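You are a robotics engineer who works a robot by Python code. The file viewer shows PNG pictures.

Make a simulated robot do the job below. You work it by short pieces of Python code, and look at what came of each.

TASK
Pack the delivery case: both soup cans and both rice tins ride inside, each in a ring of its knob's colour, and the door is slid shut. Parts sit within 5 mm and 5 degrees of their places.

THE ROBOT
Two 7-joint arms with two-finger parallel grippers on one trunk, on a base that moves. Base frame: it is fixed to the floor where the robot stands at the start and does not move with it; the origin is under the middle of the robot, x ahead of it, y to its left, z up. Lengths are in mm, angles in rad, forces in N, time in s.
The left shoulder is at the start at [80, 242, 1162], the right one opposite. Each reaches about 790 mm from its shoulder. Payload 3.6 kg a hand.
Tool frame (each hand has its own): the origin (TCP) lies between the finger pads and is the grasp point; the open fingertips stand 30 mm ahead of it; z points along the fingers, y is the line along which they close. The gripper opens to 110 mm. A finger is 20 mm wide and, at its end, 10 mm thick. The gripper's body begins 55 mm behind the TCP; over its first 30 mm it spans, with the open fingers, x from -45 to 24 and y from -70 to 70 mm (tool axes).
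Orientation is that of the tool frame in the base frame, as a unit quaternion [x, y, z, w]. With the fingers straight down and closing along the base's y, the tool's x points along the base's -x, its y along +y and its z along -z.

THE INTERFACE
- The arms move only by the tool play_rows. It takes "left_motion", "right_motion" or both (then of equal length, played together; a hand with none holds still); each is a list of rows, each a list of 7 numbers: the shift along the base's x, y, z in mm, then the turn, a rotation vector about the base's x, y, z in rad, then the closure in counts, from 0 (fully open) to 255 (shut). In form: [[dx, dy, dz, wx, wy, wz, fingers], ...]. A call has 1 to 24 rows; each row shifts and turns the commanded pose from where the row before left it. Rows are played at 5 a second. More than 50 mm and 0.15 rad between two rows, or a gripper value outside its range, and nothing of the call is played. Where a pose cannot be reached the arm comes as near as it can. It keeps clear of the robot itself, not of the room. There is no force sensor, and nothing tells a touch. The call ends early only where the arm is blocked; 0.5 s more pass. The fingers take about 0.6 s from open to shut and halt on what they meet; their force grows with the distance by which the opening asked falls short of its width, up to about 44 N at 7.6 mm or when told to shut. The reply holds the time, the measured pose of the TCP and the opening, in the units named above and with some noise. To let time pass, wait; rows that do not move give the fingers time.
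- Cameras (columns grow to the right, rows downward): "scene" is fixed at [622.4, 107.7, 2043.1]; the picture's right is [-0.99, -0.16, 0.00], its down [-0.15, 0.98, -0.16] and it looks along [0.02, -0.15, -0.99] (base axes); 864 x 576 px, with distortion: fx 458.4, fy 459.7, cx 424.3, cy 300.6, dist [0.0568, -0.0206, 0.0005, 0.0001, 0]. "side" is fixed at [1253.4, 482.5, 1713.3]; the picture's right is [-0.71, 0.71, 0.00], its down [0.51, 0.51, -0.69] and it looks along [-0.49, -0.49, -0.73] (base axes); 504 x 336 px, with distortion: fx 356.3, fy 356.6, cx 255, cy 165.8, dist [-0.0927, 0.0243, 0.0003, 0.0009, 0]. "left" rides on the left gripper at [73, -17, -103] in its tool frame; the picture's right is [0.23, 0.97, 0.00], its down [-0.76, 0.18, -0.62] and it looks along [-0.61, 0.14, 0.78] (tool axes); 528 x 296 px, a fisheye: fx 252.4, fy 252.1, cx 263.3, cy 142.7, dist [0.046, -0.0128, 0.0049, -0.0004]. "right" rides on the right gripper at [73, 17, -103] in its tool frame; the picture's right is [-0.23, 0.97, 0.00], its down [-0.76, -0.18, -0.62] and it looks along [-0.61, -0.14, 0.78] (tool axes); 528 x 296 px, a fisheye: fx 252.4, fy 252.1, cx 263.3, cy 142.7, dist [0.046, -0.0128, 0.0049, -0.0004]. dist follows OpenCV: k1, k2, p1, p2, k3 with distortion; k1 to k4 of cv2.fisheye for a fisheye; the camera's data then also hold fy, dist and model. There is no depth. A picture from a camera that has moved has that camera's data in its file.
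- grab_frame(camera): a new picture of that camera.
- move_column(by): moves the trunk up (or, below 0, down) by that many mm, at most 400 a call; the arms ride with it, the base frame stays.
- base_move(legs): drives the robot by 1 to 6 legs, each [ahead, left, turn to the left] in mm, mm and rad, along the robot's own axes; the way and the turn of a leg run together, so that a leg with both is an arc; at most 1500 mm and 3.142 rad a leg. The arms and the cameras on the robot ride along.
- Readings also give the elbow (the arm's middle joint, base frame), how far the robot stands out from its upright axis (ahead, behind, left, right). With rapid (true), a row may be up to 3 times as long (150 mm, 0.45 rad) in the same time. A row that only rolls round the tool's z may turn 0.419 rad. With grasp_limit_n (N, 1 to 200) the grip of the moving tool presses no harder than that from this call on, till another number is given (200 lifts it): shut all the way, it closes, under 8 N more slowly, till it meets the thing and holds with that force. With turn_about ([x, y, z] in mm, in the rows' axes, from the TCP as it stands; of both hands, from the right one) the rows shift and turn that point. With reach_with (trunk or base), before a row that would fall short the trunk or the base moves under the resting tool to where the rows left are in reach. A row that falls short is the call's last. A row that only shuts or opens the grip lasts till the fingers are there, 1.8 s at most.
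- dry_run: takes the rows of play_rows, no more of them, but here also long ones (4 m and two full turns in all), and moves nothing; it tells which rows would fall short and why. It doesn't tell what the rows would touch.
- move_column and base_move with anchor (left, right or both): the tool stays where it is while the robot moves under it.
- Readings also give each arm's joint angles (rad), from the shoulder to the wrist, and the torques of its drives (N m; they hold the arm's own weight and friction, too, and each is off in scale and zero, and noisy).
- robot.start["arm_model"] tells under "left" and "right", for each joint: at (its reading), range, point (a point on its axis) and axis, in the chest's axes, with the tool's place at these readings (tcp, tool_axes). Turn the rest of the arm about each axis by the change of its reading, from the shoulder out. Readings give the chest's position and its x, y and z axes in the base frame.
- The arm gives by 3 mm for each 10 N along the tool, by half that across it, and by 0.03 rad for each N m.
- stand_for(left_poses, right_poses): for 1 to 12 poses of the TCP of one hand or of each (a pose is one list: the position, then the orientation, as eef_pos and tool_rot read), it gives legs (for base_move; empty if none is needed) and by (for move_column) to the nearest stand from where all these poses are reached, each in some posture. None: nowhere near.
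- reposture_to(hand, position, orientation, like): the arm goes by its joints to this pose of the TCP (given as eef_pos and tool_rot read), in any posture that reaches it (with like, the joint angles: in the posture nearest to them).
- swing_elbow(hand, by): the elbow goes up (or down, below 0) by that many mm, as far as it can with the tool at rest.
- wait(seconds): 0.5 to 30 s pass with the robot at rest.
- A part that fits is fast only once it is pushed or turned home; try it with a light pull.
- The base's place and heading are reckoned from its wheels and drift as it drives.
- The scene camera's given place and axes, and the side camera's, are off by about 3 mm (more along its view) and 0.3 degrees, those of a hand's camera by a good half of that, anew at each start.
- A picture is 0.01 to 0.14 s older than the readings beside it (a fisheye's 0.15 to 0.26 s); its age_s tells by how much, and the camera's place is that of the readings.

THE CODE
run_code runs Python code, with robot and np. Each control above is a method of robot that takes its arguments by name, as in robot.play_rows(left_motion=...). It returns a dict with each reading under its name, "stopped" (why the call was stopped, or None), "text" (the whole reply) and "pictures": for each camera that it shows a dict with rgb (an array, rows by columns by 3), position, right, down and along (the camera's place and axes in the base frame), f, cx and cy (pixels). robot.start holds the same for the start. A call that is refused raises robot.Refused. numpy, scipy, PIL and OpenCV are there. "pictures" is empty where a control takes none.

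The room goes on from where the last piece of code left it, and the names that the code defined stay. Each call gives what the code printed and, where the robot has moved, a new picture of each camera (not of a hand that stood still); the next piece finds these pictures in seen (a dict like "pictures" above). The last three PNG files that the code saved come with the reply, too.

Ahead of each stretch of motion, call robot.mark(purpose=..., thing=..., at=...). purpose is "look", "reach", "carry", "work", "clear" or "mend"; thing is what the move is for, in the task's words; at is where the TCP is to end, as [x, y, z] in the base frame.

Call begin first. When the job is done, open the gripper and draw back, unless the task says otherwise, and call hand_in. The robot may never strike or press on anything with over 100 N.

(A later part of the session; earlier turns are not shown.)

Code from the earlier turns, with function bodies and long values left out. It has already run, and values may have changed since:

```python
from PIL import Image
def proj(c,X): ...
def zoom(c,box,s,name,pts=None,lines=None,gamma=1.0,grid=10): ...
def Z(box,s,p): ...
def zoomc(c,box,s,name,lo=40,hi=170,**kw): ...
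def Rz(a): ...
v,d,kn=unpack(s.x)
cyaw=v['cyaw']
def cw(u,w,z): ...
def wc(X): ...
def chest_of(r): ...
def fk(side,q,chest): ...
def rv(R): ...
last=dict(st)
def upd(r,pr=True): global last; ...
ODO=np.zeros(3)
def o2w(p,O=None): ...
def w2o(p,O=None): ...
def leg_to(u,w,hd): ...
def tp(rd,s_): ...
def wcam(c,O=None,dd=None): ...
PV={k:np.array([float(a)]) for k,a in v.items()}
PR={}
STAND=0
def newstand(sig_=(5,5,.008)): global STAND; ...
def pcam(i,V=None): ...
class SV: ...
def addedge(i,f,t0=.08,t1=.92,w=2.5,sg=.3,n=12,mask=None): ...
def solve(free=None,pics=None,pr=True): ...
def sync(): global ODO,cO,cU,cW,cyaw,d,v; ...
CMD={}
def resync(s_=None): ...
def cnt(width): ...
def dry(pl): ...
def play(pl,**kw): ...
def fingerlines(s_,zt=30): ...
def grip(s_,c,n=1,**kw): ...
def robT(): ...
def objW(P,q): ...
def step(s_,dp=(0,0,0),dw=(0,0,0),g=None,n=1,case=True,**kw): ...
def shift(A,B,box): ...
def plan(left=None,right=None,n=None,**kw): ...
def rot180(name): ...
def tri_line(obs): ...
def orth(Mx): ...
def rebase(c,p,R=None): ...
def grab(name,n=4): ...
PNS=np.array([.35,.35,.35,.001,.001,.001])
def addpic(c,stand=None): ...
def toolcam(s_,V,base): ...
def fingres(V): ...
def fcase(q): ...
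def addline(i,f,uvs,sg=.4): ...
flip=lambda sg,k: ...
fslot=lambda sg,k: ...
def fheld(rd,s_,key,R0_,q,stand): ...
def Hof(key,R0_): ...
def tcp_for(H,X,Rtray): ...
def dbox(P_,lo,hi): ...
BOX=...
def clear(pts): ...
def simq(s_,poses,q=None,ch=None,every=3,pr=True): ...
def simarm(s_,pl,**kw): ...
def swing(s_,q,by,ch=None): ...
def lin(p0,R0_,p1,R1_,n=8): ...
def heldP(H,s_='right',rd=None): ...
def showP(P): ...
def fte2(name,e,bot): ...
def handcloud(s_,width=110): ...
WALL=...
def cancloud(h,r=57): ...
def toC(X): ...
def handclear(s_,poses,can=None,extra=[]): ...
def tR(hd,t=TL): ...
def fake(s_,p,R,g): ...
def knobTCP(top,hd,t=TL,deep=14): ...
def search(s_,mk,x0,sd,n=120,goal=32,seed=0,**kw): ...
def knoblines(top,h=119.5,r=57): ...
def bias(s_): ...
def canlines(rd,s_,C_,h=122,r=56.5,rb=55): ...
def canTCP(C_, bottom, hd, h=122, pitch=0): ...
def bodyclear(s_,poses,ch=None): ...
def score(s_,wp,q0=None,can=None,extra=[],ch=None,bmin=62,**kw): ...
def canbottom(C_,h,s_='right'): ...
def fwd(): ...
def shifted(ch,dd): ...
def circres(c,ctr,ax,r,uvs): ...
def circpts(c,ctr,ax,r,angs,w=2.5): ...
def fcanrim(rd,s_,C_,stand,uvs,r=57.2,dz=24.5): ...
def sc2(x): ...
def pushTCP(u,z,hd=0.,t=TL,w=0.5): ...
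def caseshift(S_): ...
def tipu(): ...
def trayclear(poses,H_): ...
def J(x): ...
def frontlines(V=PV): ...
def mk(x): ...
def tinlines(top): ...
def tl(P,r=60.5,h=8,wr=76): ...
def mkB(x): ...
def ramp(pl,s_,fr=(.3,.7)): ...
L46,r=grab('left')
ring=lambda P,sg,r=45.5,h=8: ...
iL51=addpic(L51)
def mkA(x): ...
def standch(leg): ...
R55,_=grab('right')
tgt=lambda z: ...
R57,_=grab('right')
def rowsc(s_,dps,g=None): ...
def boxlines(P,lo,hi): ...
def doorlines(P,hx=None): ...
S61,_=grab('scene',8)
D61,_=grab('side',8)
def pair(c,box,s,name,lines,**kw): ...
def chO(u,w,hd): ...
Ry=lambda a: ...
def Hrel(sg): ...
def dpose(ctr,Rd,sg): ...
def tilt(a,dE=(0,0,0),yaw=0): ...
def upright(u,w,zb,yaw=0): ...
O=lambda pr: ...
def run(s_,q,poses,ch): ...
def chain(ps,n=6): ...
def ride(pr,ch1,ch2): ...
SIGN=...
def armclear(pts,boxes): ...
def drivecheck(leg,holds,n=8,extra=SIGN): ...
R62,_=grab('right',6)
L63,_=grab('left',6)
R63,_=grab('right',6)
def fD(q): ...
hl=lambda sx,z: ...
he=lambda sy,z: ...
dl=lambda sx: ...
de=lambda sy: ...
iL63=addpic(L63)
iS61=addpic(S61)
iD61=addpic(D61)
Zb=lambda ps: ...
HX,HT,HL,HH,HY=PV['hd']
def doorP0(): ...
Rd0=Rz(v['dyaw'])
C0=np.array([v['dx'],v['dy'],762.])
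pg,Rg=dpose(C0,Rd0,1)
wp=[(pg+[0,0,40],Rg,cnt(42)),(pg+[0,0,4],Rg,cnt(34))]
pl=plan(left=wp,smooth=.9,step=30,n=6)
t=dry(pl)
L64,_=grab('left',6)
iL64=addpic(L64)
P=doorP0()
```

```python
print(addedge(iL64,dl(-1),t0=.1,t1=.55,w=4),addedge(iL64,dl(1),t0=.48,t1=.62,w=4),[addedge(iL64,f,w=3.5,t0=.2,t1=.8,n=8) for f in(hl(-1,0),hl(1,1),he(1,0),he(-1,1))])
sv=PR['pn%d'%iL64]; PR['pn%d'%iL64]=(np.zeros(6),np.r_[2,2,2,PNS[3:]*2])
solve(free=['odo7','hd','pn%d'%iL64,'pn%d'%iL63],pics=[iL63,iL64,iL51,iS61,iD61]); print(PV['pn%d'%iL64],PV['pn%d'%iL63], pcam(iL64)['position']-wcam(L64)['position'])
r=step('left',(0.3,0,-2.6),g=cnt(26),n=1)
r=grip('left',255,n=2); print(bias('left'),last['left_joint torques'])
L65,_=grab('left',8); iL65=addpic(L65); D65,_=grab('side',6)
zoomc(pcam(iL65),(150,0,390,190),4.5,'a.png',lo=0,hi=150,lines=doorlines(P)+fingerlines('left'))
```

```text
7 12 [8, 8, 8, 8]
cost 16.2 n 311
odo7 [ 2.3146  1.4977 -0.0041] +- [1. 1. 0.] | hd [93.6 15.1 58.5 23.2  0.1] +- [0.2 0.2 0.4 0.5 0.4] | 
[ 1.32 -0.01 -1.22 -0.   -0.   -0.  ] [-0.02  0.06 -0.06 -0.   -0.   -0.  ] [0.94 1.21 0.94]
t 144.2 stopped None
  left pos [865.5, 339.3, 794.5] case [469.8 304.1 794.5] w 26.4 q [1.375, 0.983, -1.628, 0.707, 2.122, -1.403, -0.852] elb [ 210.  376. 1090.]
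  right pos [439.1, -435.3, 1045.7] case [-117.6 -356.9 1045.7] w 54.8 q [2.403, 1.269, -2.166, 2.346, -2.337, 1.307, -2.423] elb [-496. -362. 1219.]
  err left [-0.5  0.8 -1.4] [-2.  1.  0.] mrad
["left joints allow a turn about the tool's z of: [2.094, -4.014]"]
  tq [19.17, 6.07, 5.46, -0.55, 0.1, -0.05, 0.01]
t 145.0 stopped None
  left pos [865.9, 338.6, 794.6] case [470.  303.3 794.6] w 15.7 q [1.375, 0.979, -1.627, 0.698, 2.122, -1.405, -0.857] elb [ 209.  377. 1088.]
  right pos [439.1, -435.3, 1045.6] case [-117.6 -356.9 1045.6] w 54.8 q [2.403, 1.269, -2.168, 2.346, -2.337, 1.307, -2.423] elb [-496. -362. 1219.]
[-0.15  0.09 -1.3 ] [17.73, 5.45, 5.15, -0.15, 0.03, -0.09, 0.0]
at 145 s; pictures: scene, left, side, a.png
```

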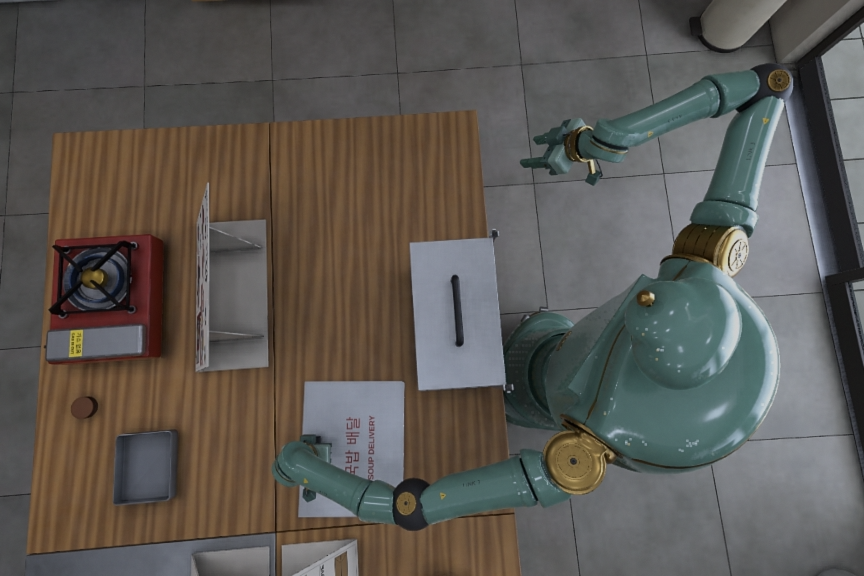

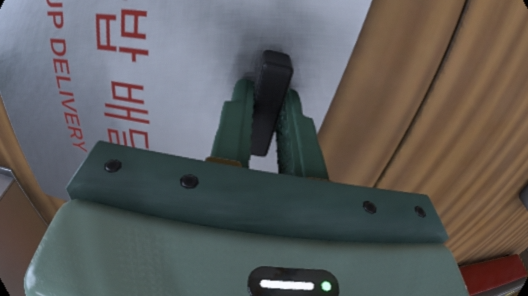

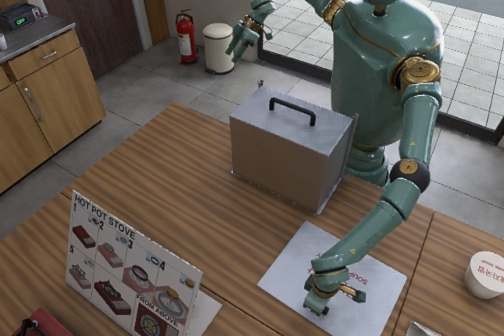

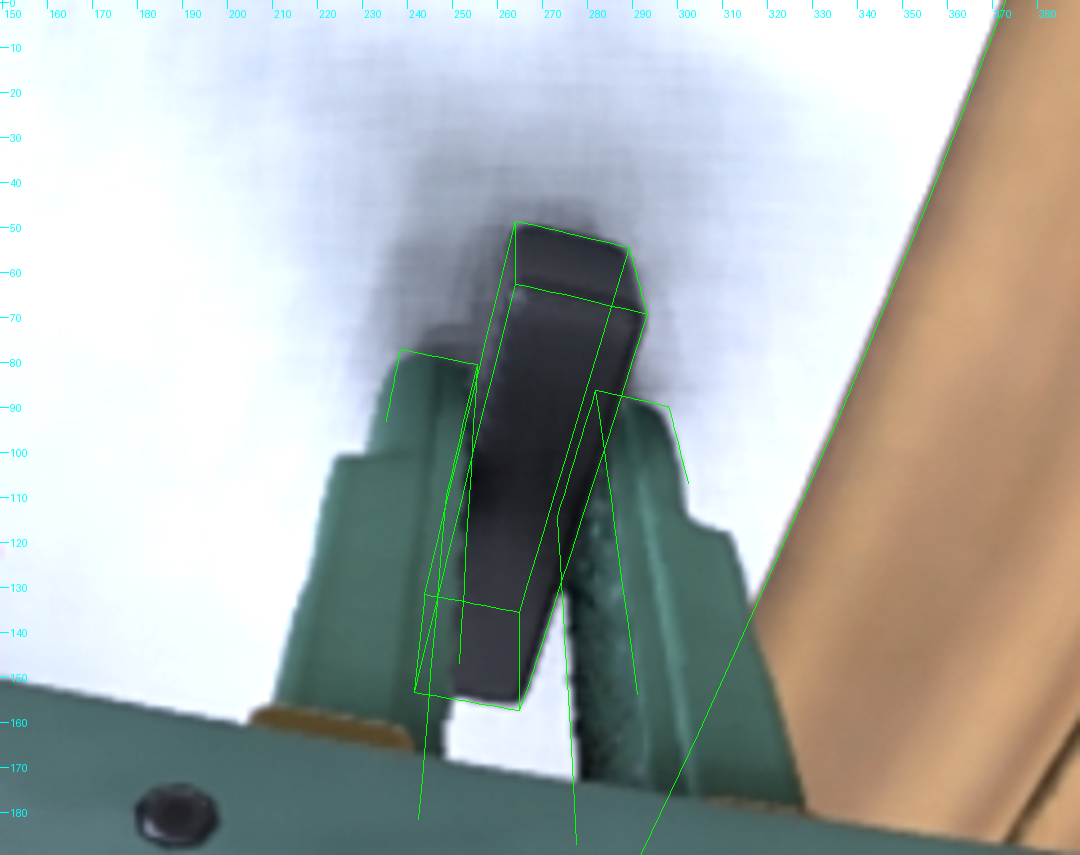

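```python
HX,HT,HL,_,HY=PV['hd']
pc=o2w(CMD['left'][0]); Rc_=Rz(ODO[2])@CMD['left'][1]
pm,Rm=tp(last,'left'); pm=o2w(pm); Rm=Rz(ODO[2])@Rm
C0=np.array([v['dx'],v['dy'],761.5]); Rd0=Rz(v['dyaw']); E0=C0+Rd0@[-135.6,0,-2]
TDm=Rd0.T@(pm-C0); HRm=Rd0.T@Rm; print(TDm,rv(HRm@Hrel(1).T))
TDc=Rd0.T@(pc-C0); HRc=Rd0.T@Rc_
def dposeC(ctr,Rd): return ctr+Rd@TDc,Rd@HRc
def tilt(a,dE=(0,0,0),yaw=0):
    Rd=Rz(yaw)@Rd0@Ry(-a); return E0+Rz(cyaw)@np.array(dE,float)+Rd@[135.6,0,2],Rd
def mkpl(s_,ps,g):
    p,R=CMD[s_]; rows=[];poses=[]
    for x in ps:
        p2,R2=O(x); rows.append([float(a) for a in np.r_[p2-p,rv(R2@R.T),g]]); p,R=p2,R2; poses.append((p,R,g))
    return {s_:(rows,poses)}
angs=np.cumsum([.012,.028,.05,.075,.095,.095,.07,.035]); print(angs)
pl1=mkpl('left',[dposeC(*tilt(a,(0,0,min(1.5,20*a)))) for a in angs],255); print(np.round(pl1['left'][0],2))
chP=chest_of(last); q1,t=run('left',np.array(last['left_joint angles']),pl1['left'][1],chP); print(t)
dcl=np.array([[x,y,0] for x in np.linspace(-135.6,135.6,10) for y in np.linspace(-172,172,13)])
def doorclear(poses,boxes):
    out=[]
    for x in poses:
        Rd=Rz(ODO[2])@x[1]@HRm.T; c=o2w(x[0])-Rd@TDm; P_=toC(c+dcl@Rd.T); out.append(min(dbox(P_,*b).min() for b in boxes))
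    return np.round(out)
sv=CMD['left']; CMD['left']=pl1['left'][1][-1][:2]
for SI in((-593,-69,.11),(-650,-140,.08),(-680,-180,.05),(-660,-130,-.05)):
    legB=leg_to(*SI); chI=standch(legB)[0]
    hov=O(dposeC(*upright(-55,0,1118))); hovP=ride(hov,chI,chP)
    wp=[dposeC(*tilt(.68,(0,0,3))),dposeC(*tilt(1.05,(50,0,110))),dposeC(*tilt(1.45,(150,-60,355),-.2)),(o2w(hovP[0]),Rz(ODO[2])@hovP[1])]
    pl2=plan(left=wp,smooth=.9,step=40,ang=.12); q2,t=run('left',q1,pl2['left'][1],chP); print(SI,np.round(legB,2),len(pl2['left'][0]),wc(o2w(hovP[0])).round()); print('  ',t,doorclear(pl2['left'][1],WALL+SIGN[:4]).min())
    q3,t=run('left',q2,chain([hov]+[O(dposeC(*upright(-2,0,z))) for z in(1050,950,850,762)],4),chI); print('   insert',t)
    rr=ride(CMD['right'],chP,chI); c=dict(R63); rebase(c,*rr); c=wcam(c); print('   right',wc(o2w(rr[0])).round(),proj(c,[cw(-2,-170,1040),cw(-2,-170,1100),cw(-2,-170,765),cw(-2,170,1040),cw(-2,170,765)]).round().tolist())
CMD['left']=sv
```

```text
[93.83  0.23 33.1 ] [-0.  0.  0.]
[0.01 0.04 0.09 0.16 0.26 0.35 0.42 0.46]
[[ -0.45  -0.07   2.99   0.    -0.01  -0.   255.  ]
 [ -1.17  -0.19   6.96   0.    -0.03  -0.   255.  ]
 [ -2.53  -0.4   12.03   0.01  -0.05   0.   255.  ]
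 [ -4.83  -0.77  16.73   0.01  -0.07  -0.   255.  ]
 [ -7.88  -1.26  20.58   0.01  -0.09  -0.   255.  ]
 [ -9.77  -1.56  19.73   0.01  -0.09   0.   255.  ]
 [ -8.36  -1.34  13.89   0.01  -0.07   0.   255.  ]
 [ -4.53  -0.72   6.72   0.01  -0.03  -0.   255.  ]]
mm 0.71(j4) cl 129 e 0 wd 443-580 dq 0.19 q [ 1.56  1.48 -1.68  1.69  1.44 -1.18 -0.24] elb [ 152.  510. 1149.]
(-593, -69, 0.11) [-221.33 -319.26    0.79] 28 [ 105. -141. 1348.]
   mm 0.20(j4) cl 130 e 0 wd 297-431 dq 0.12 q [ 2.12  0.32 -1.29  2.03  1.19 -2.08  0.53] elb [ 177.  186. 1282.] 36.0
   insert mm 0.46(j4) cl 179 e 0 wd 361-399 dq 0.07 q [ 1.51  0.28 -1.89  1.89  0.28 -1.93  0.91] elb [-253.  272. 1083.]
   right [ -92. -310. 1046.] [[443.0, 119.0], [461.0, 187.0], [349.0, -69.0], [618.0, 77.0], [525.0, -66.0]]
(-650, -140, 0.08) [-250.33 -408.69    0.76] 26 [ 204. -117. 1348.]
   mm 0.20(j4) cl 130 e 0 wd 297-431 dq 0.12 q [ 2.    0.54 -1.24  1.98  1.   -1.77  0.23] elb [ 210.  244. 1245.] 36.0
   insert mm 0.53(j4) cl 179 e 0 wd 378-415 dq 0.07 q [ 1.37  0.53 -1.67  1.82 -0.   -1.52  0.64] elb [-338.  258. 1057.]
   right [-157. -395. 1046.] [[485.0, 121.0], [498.0, 171.0], [401.0, -43.0], [615.0, 85.0], [541.0, -41.0]]
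(-680, -180, 0.05) [-260.18 -460.03    0.73] 25 [ 261.  -92. 1348.]
   mm 0.20(j4) cl 132 e 0 wd 297-431 dq 0.12 q [ 1.96  0.67 -1.21  1.94  0.94 -1.61  0.08] elb [ 219.  280. 1230.] 36.0
   insert mm 0.58(j4) cl 179 e 0 wd 390-426 dq 0.07 q [ 1.3   0.64 -1.54  1.77 -0.11 -1.31  0.54] elb [-380.  239. 1048.]
   right [-195. -450. 1046.] [[505.0, 120.0], [517.0, 163.0], [428.0, -31.0], [617.0, 87.0], [551.0, -31.0]]
(-660, -130, -0.05) [-234.7  -415.01    0.63] 24 [ 239.  -63. 1348.]
   mm 0.20(j4) cl 134 e 0 wd 297-431 dq 0.12 q [ 2.01  0.67 -1.22  2.06  1.05 -1.88  0.26] elb [ 217.  284. 1240.] 36.0
   insert mm 0.45(j4) cl 179 e 0 wd 358-396 dq 0.07 q [ 1.35  0.67 -1.66  1.9   0.03 -1.61  0.69] elb [-319.  264. 1061.]
   right [-204. -447. 1046.] [[514.0, 116.0], [526.0, 161.0], [434.0, -35.0], [631.0, 80.0], [560.0, -41.0]]
at 145 s; pictures: none, as the robot has not moved
```

```python
pts_=[cw(-2,-170,1040),cw(-2,-170,1100),cw(-2,-170,765),cw(-2,170,1040),cw(-2,170,765)]
print(proj(wcam(R62,PV['odo6']),pts_).round())
for SI in((-593,-69,.11),(-640,-120,.12),(-650,-130,.17),(-660,-130,.2)):
    legB=leg_to(*SI); chI=standch(legB)[0]; rr=ride(CMD['right'],chP,chI); c=dict(R63); rebase(c,*rr); c=wcam(c)
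    print(SI,wc(o2w(rr[0])).round(),rv(Rz(ODO[2])@rr[1]@tR(.2,.65).T),wc(c['position']).round(),proj(c,pts_).round().tolist())
```

```text
[[401. 137.]
 [415. 198.]
 [329. -47.]
 [552. 111.]
 [485. -19.]]
(-593, -69, 0.11) [ -92. -310. 1046.] [0.01 0.   0.  ] [-209. -284. 1084.] [[443.0, 119.0], [461.0, 187.0], [349.0, -69.0], [618.0, 77.0], [525.0, -66.0]]
(-640, -120, 0.12) [-137. -355. 1046.] [0.01 0.   0.01] [-253. -331. 1084.] [[461.0, 124.0], [475.0, 179.0], [377.0, -47.0], [607.0, 87.0], [529.0, -45.0]]
(-650, -130, 0.17) [-136. -340. 1046.] [0.01 0.   0.06] [-253. -320. 1084.] [[444.0, 129.0], [458.0, 184.0], [364.0, -43.0], [596.0, 92.0], [519.0, -40.0]]
(-660, -130, 0.2) [-140. -325. 1046.] [0.01 0.   0.09] [-257. -307. 1084.] [[427.0, 134.0], [440.0, 189.0], [353.0, -39.0], [585.0, 96.0], [510.0, -36.0]]
at 145 s; pictures: none, as the robot has not moved
```

```python
SI=(-650,-140,.08)
t=dry(pl1); print(t); assert 'every row' in t
pEnd=dposeC(*upright(-2,0,762))[0]
robot.mark(purpose='carry',thing='door to its grooves',at=[float(a) for a in w2o(dposeC(*upright(-2,0,1050))[0])])
r=play(pl1); print(last['left_joint torques'])
L66,_=grab('left',6); D66,_=grab('side',6); S66,_=grab('scene',6)
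def doorNow():
    p,R=tp(last,'left'); Rd=Rz(ODO[2])@R@HRm.T; return o2w(p)-Rd@TDm,Rd
def dlines(c_,Rd):
    W=lambda q:c_+np.array(q,float)@Rd.T; a,b=135.6,171.7
    L=[W([[-a,-b,0],[a,-b,0],[a,b,0],[-a,b,0],[-a,-b,0]])]
    x0,x1,y0,y1=HX-HT/2,HX+HT/2,-HL/2,HL/2
    return L+[W([[x0,y0,z],[x1,y0,z],[x1,y1,z],[x0,y1,z],[x0,y0,z]]) for z in(0,22.7)]
zoom(wcam(L66),(0,0,440,220),2.8,'a.png',lines=dlines(*doorNow()),grid=50)
zoom(wcam(D66),(240,190,430,336),5.5,'b.png',lines=dlines(*doorNow()))
print(shift(L65,L66,(40,5,160,90)),shift(L65,L66,(255,42,300,85)))
```

```text
8 rows: every row is in reach
t 147.2 stopped None
  left pos [827.1, 332.2, 894.4] case [430.7 305.7 894.4] w 15.7 q [1.51, 1.484, -1.628, 1.691, 1.433, -1.176, -0.244] elb [ 151.  511. 1149.]
  right pos [439.3, -435.1, 1045.7] case [-117.3 -356.7 1045.7] w 54.8 q [2.403, 1.269, -2.166, 2.346, -2.337, 1.307, -2.423] elb [-496. -362. 1219.]
  err left [ 0.6  0.  -1.1] [-2. -4.  1.] mrad
["left joints allow a turn about the tool's z of: [2.618, -3.142]"]
[13.74, 4.61, 9.06, 0.44, -0.39, 0.21, 0.03]
None [-0.02 -0.13  0.98]
at 147 s; pictures: scene, left, side, a.png, b.png
```

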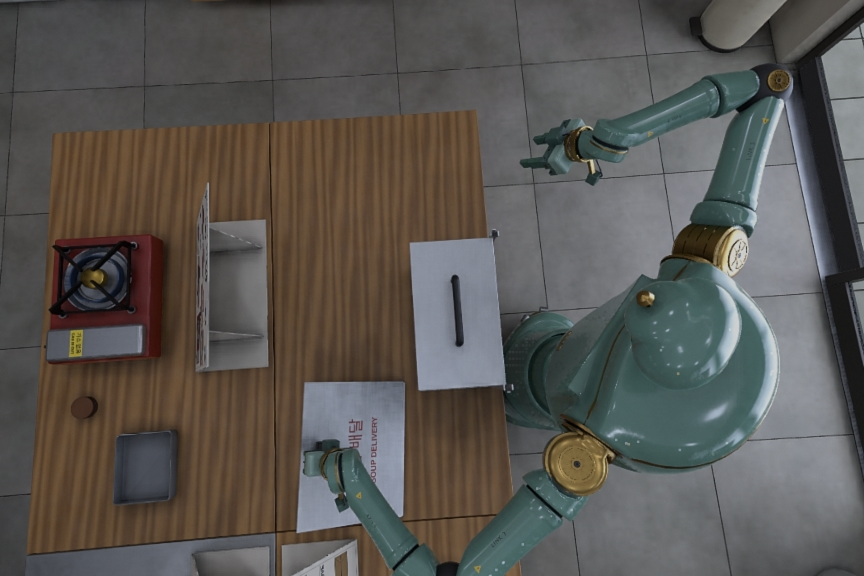

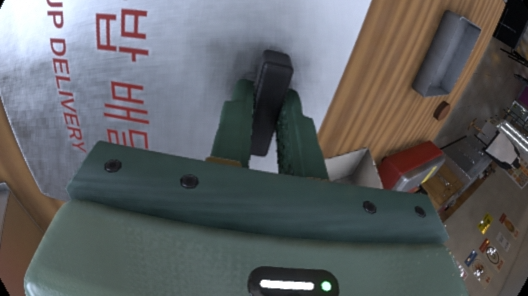

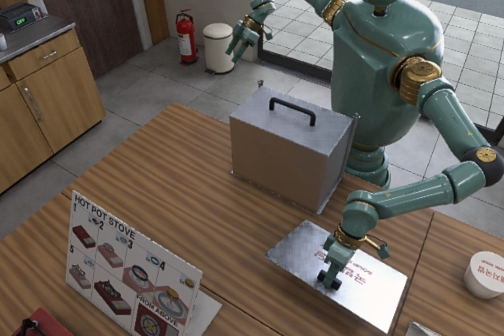

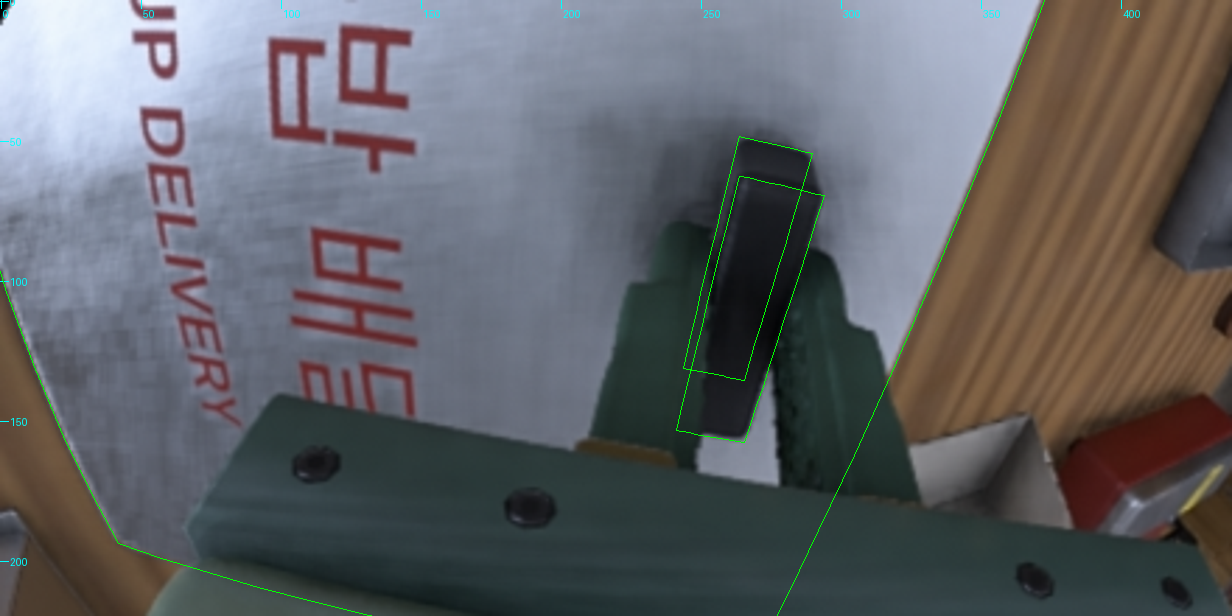

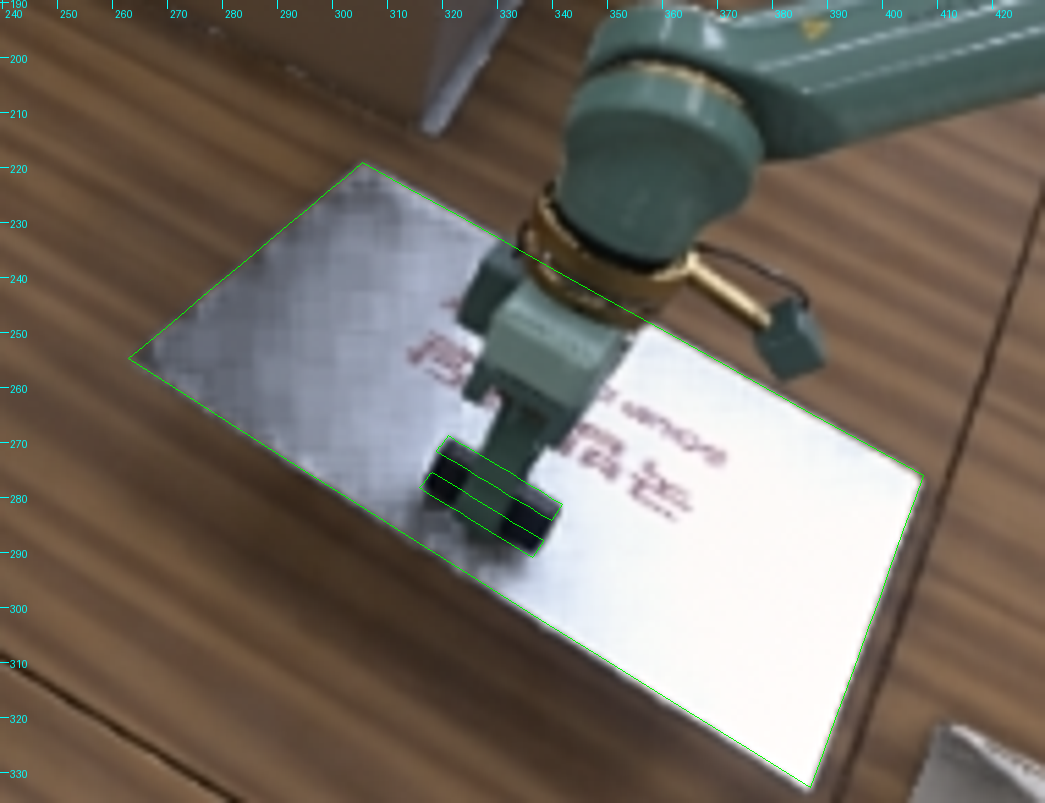

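```python
legB=leg_to(*SI); chP=chest_of(last); chI=standch(legB)[0]
hov=O(dposeC(*upright(-55,0,1118))); hovP=ride(hov,chI,chP)
wp=[dposeC(*tilt(.68,(0,0,5))),dposeC(*tilt(1.05,(50,0,110))),dposeC(*tilt(1.45,(150,-60,355),-.2)),(o2w(hovP[0]),Rz(ODO[2])@hovP[1])]
pl2=plan(left=wp,smooth=.9,step=43,ang=.13); q2,t=run('left',np.array(last['left_joint angles']),pl2['left'][1],chP); print(len(pl2['left'][0]),t,doorclear(pl2['left'][1],WALL+SIGN[:4]))
t=dry(pl2); print(t); assert 'every row' in t and len(pl2['left'][0])<=24
r=play(pl2); print(last['left_joint torques'])
L67,_=grab('left',6); D67,_=grab('side',6); S67,_=grab('scene',6)
zoom(wcam(L67),(0,0,440,220),2.8,'a.png',lines=dlines(*doorNow()),grid=50)
zoom(wcam(D67),(170,0,430,220),4.5,'b.png',lines=dlines(*doorNow()))
c_,Rd=doorNow(); print([wc(c_+Rd@[-135.6,s*171.7,0]).round(1) for s in(1,-1)])
for f in np.linspace(0,1,9):
    ch,T,B1=standch([a*f for a in legB]); x=T(*tp(last,'left')); xr=T(*tp(last,'right'))
    print(round(f,2),wc(o2w(B1)).round(),doorclear([x],WALL+SIGN[:4]),handclear('right',[(*xr,100)]),armclear(fk('left',np.array(last['left_joint angles']),ch)[2],BOX).round())
```

```text
24 mm 0.21(j4) cl 128 e 0 wd 297-430 dq 0.13 q [ 1.97  0.53 -1.2   1.98  0.99 -1.79  0.21] elb [ 211.  240. 1238.] [ 37.  36.  43.  47.  50.  55.  65.  70.  82.  88.  91. 110. 142. 150. 133. 116. 103.  93.  89.  89.  90.  90.  90.  90.]
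24 rows: every row is in reach
t 152.6 stopped None
  left pos [701.9, -131.3, 1347.5] case [ 206.  -118.6 1347.5] w 15.7 q [2.023, 0.546, -1.248, 1.976, 1.012, -1.77, 0.234] elb [ 211.  245. 1248.]
  right pos [439.3, -435.4, 1045.6] case [-117.4 -357.  1045.6] w 54.8 q [2.405, 1.269, -2.166, 2.346, -2.335, 1.309, -2.423] elb [-496. -362. 1219.]
  err left [ 2.4 -1.5 -0.1] [-3.  8.  3.] mrad
["left joints allow a turn about the tool's z of: [3.665, -4.014]"]
[21.18, 0.45, 8.8, -1.28, -1.02, -0.2, -0.07]
[array([ 346.6,  -16.8, 1117.3]), array([ 110.7, -266.3, 1118.6])]
0.0 [-299.  169.    0.] [90.] [[142.]] 119.0
0.12 [-354.  146.    0.] [90.] [[152.]] 131.0
0.25 [-407.  118.    0.] [71.] [[162.]] 147.0
0.38 [-457.   86.    0.] [45.] [[172.]] 165.0
0.5 [-504.   48.    0.] [40.] [[179.]] 186.0
0.62 [-547.    7.    0.] [40.] [[185.]] 211.0
0.75 [-586.  -39.    0.] [61.] [[192.]] 245.0
0.88 [-620.  -88.    0.] [73.] [[200.]] 288.0
1.0 [-650. -140.    0.] [85.] [[208.]] 335.0
at 153 s; pictures: scene, left, side, a.png, b.png
```

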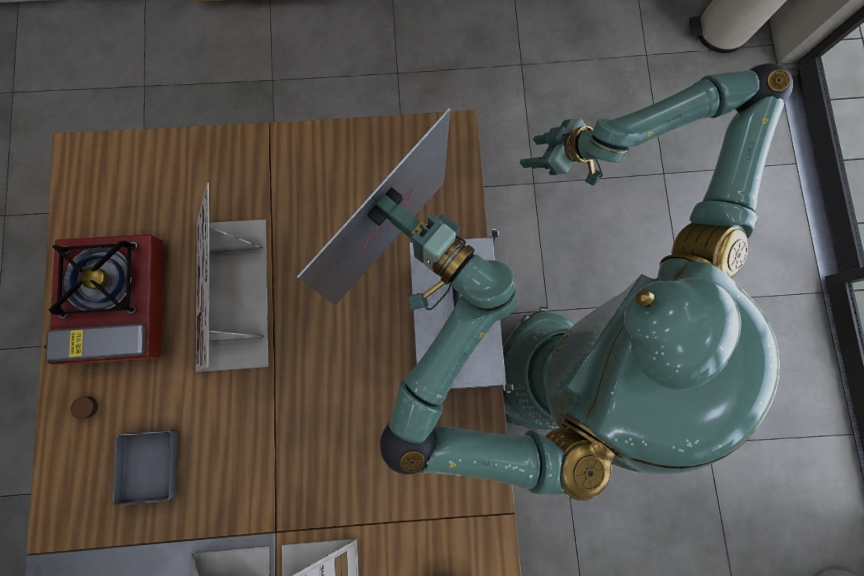

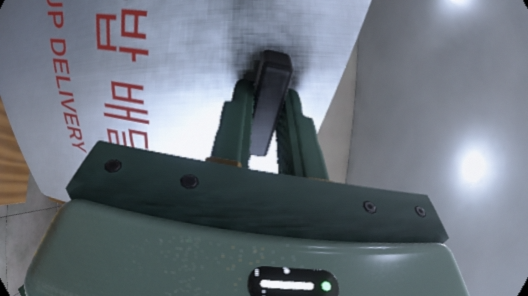

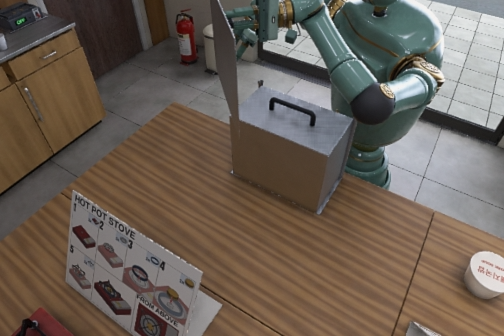

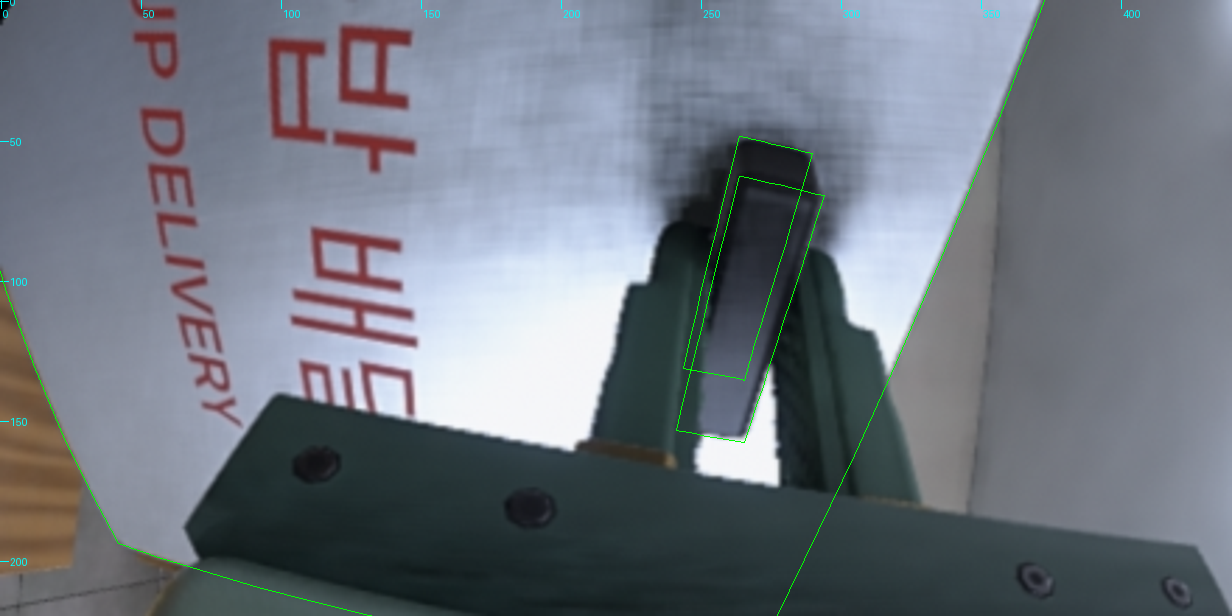

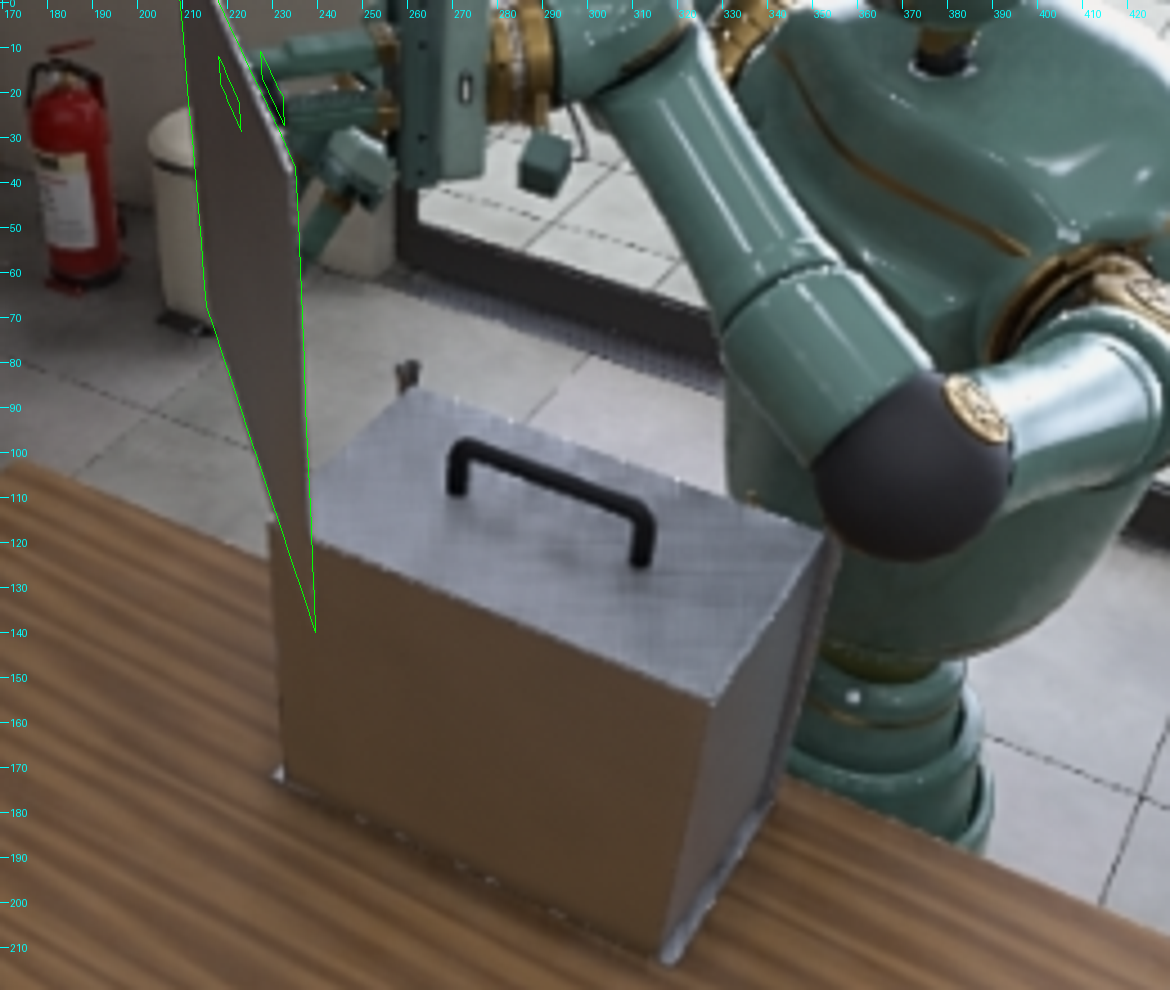

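```python
legB=leg_to(*SI); print(legB)
r=robot.base_move(legs=[legB]); upd(r); newstand((7,7,.012)); sync(); resync()
b,h=robT(); print(wc(b),h-cyaw)
L68,_=grab('left',8); D68,_=grab('side',8); S68,_=grab('scene',8); R68,_=grab('right',8)
c_,Rd=doorNow(); print([wc(c_+Rd@[-135.6,s*171.7,0]).round(1) for s in(1,-1)])
zoom(wcam(S68),(470,150,620,460),3.6,'a.png',lines=dlines(c_,Rd)[:1])
zoom(wcam(D68),(230,0,400,160),6,'b.png',lines=dlines(c_,Rd)[:1])
zoom(wcam(R68),(340,0,528,230),4.6,'c.png',lines=dlines(c_,Rd)[:1]+frontlines())
```

```text
[-250.3309305347478, -408.68800097005226, 0.7612942063486277]
t 156.5 stopped None
  left pos [388.7, -72.7, 1347.7] case [ -86.4    7.9 1347.7] w 15.7 q [2.021, 0.548, -1.25, 1.979, 1.009, -1.77, 0.23] elb [-332.  274. 1247.]
  right pos [410.7, -475.8, 1045.1] case [-154.2 -390.1 1045.1] w 54.8 q [2.405, 1.269, -2.166, 2.346, -2.335, 1.309, -2.423] elb [-429. -653. 1220.]
[-649.23 -134.93    0.  ] 0.07670579365137228
[array([ -54.3,  180. , 1118.6]), array([ -53.1, -163.4, 1117.8])]
at 157 s; pictures: scene, right, left, side, a.png, b.png, c.png
```

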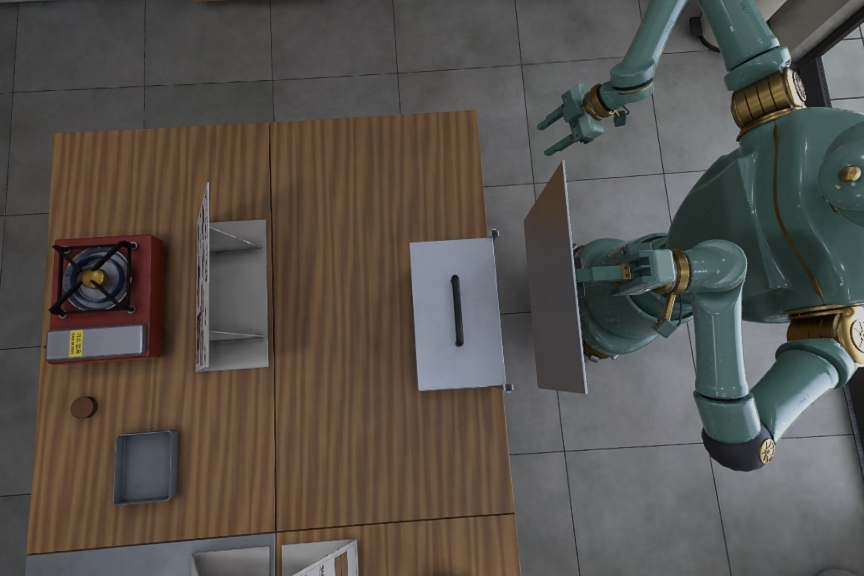

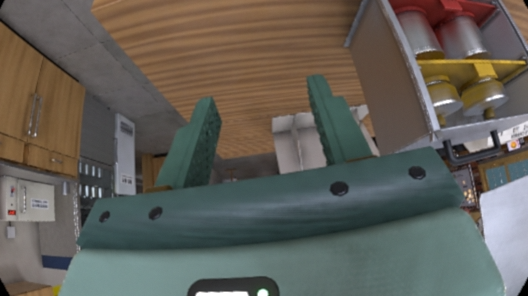

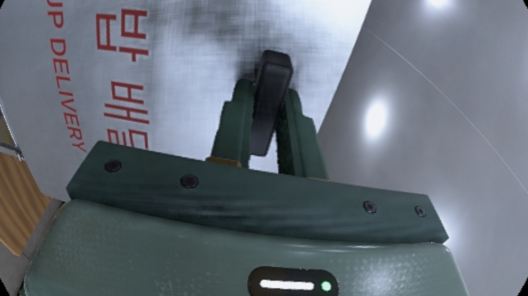

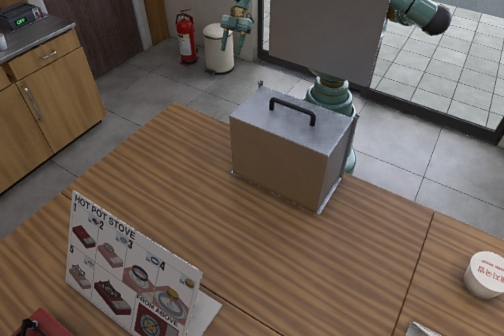

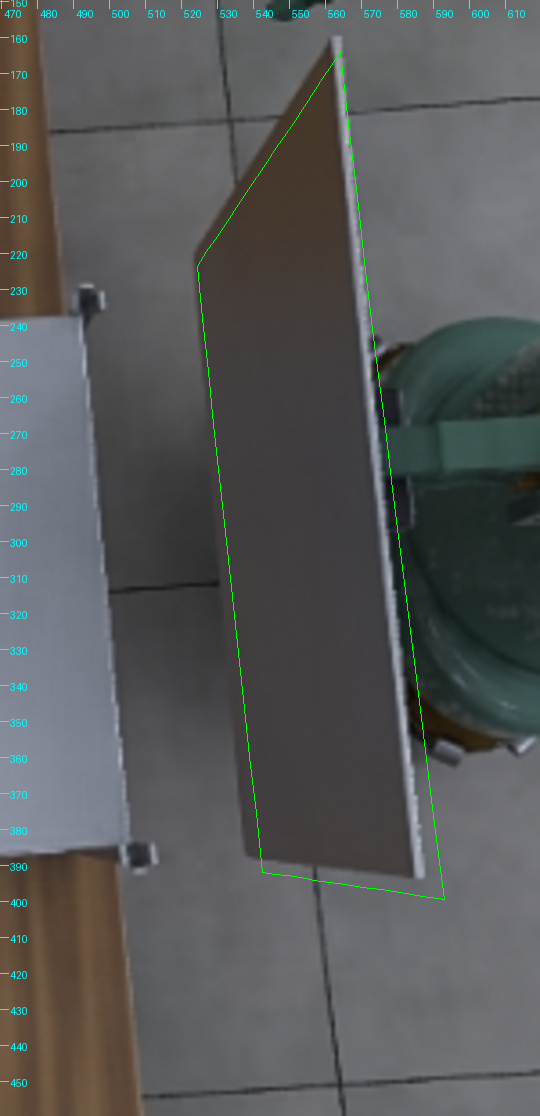

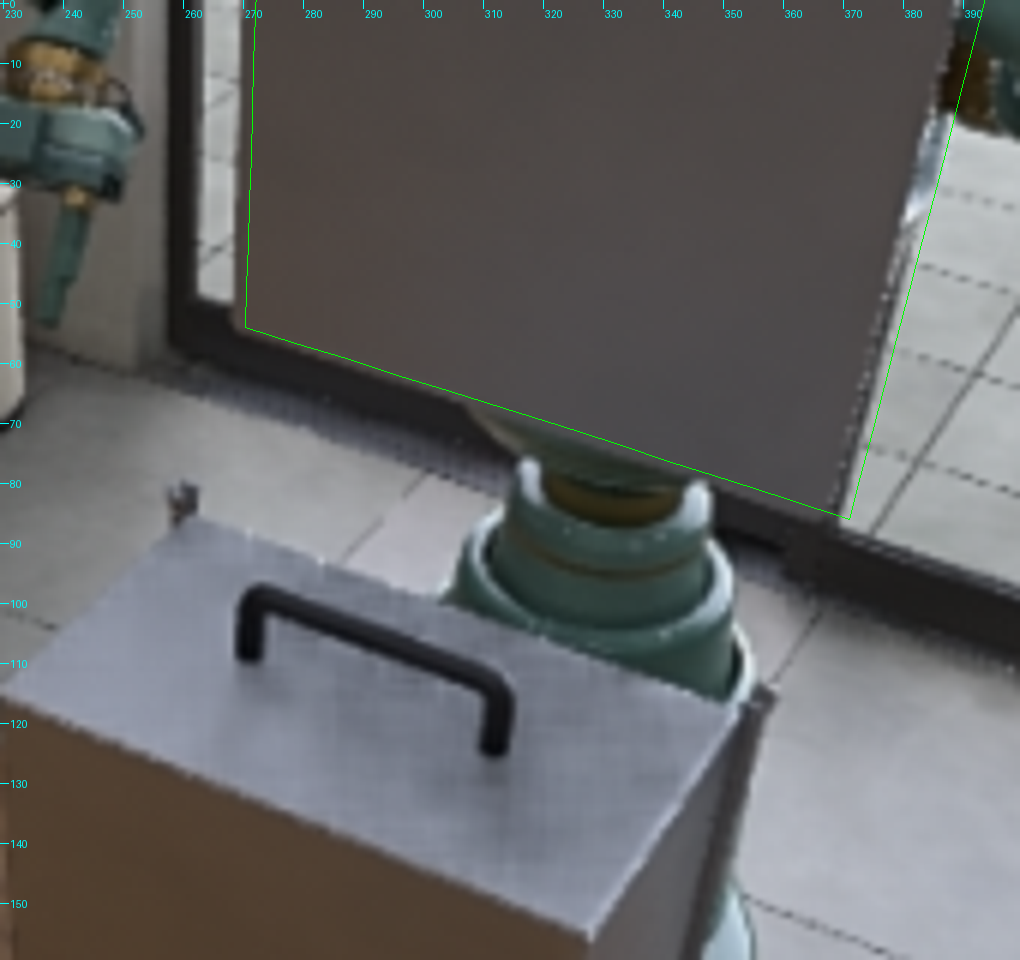

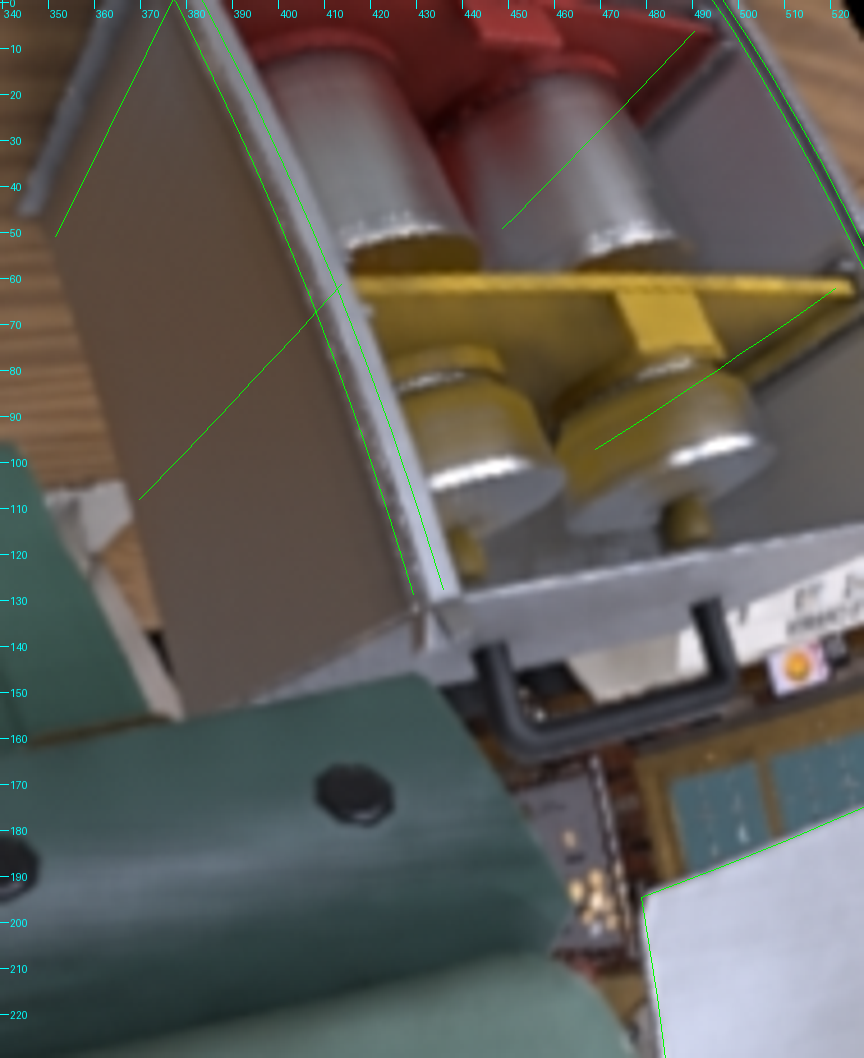

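```python
def funnel(sg,uc=-2.6,du=9,zt=1042,wi=163.7,wo=175.3,ws=182):
    return [[cw(uc+s*du,sg*wi,zt),cw(uc+s*du,sg*wo,zt)] for s in(1,-1)]+[[cw(uc-4,sg*ws,zt),cw(uc+4,sg*ws,zt)]]
cS8=wcam(S68)
pair(cS8,(482,222,506,246),26,'a.png',funnel(-1)+[[cw(0,-165,1026.7),cw(0,-100,1026.7)]],lo=20,hi=190)
pair(cS8,(496,375,520,399),26,'b.png',funnel(1)+[[cw(0,165,1026.7),cw(0,100,1026.7)]],lo=20,hi=190)
im=Image.new('RGB',(1200,1200))
for k,(c,box) in enumerate(((R55,(95,140,145,190)),(R57,(100,160,150,210)),(L46,(368,135,418,185)),(R62,(375,105,425,155)))):
    zoomc(c,box,12,'t.png',lo=0,hi=230); im.paste(Image.open('t.png'),(600*(k%2),600*(k//2)))
import os; os.remove('t.png'); im.save('c.png')
```

```text
at 157 s; pictures: a.png, b.png, c.png
```

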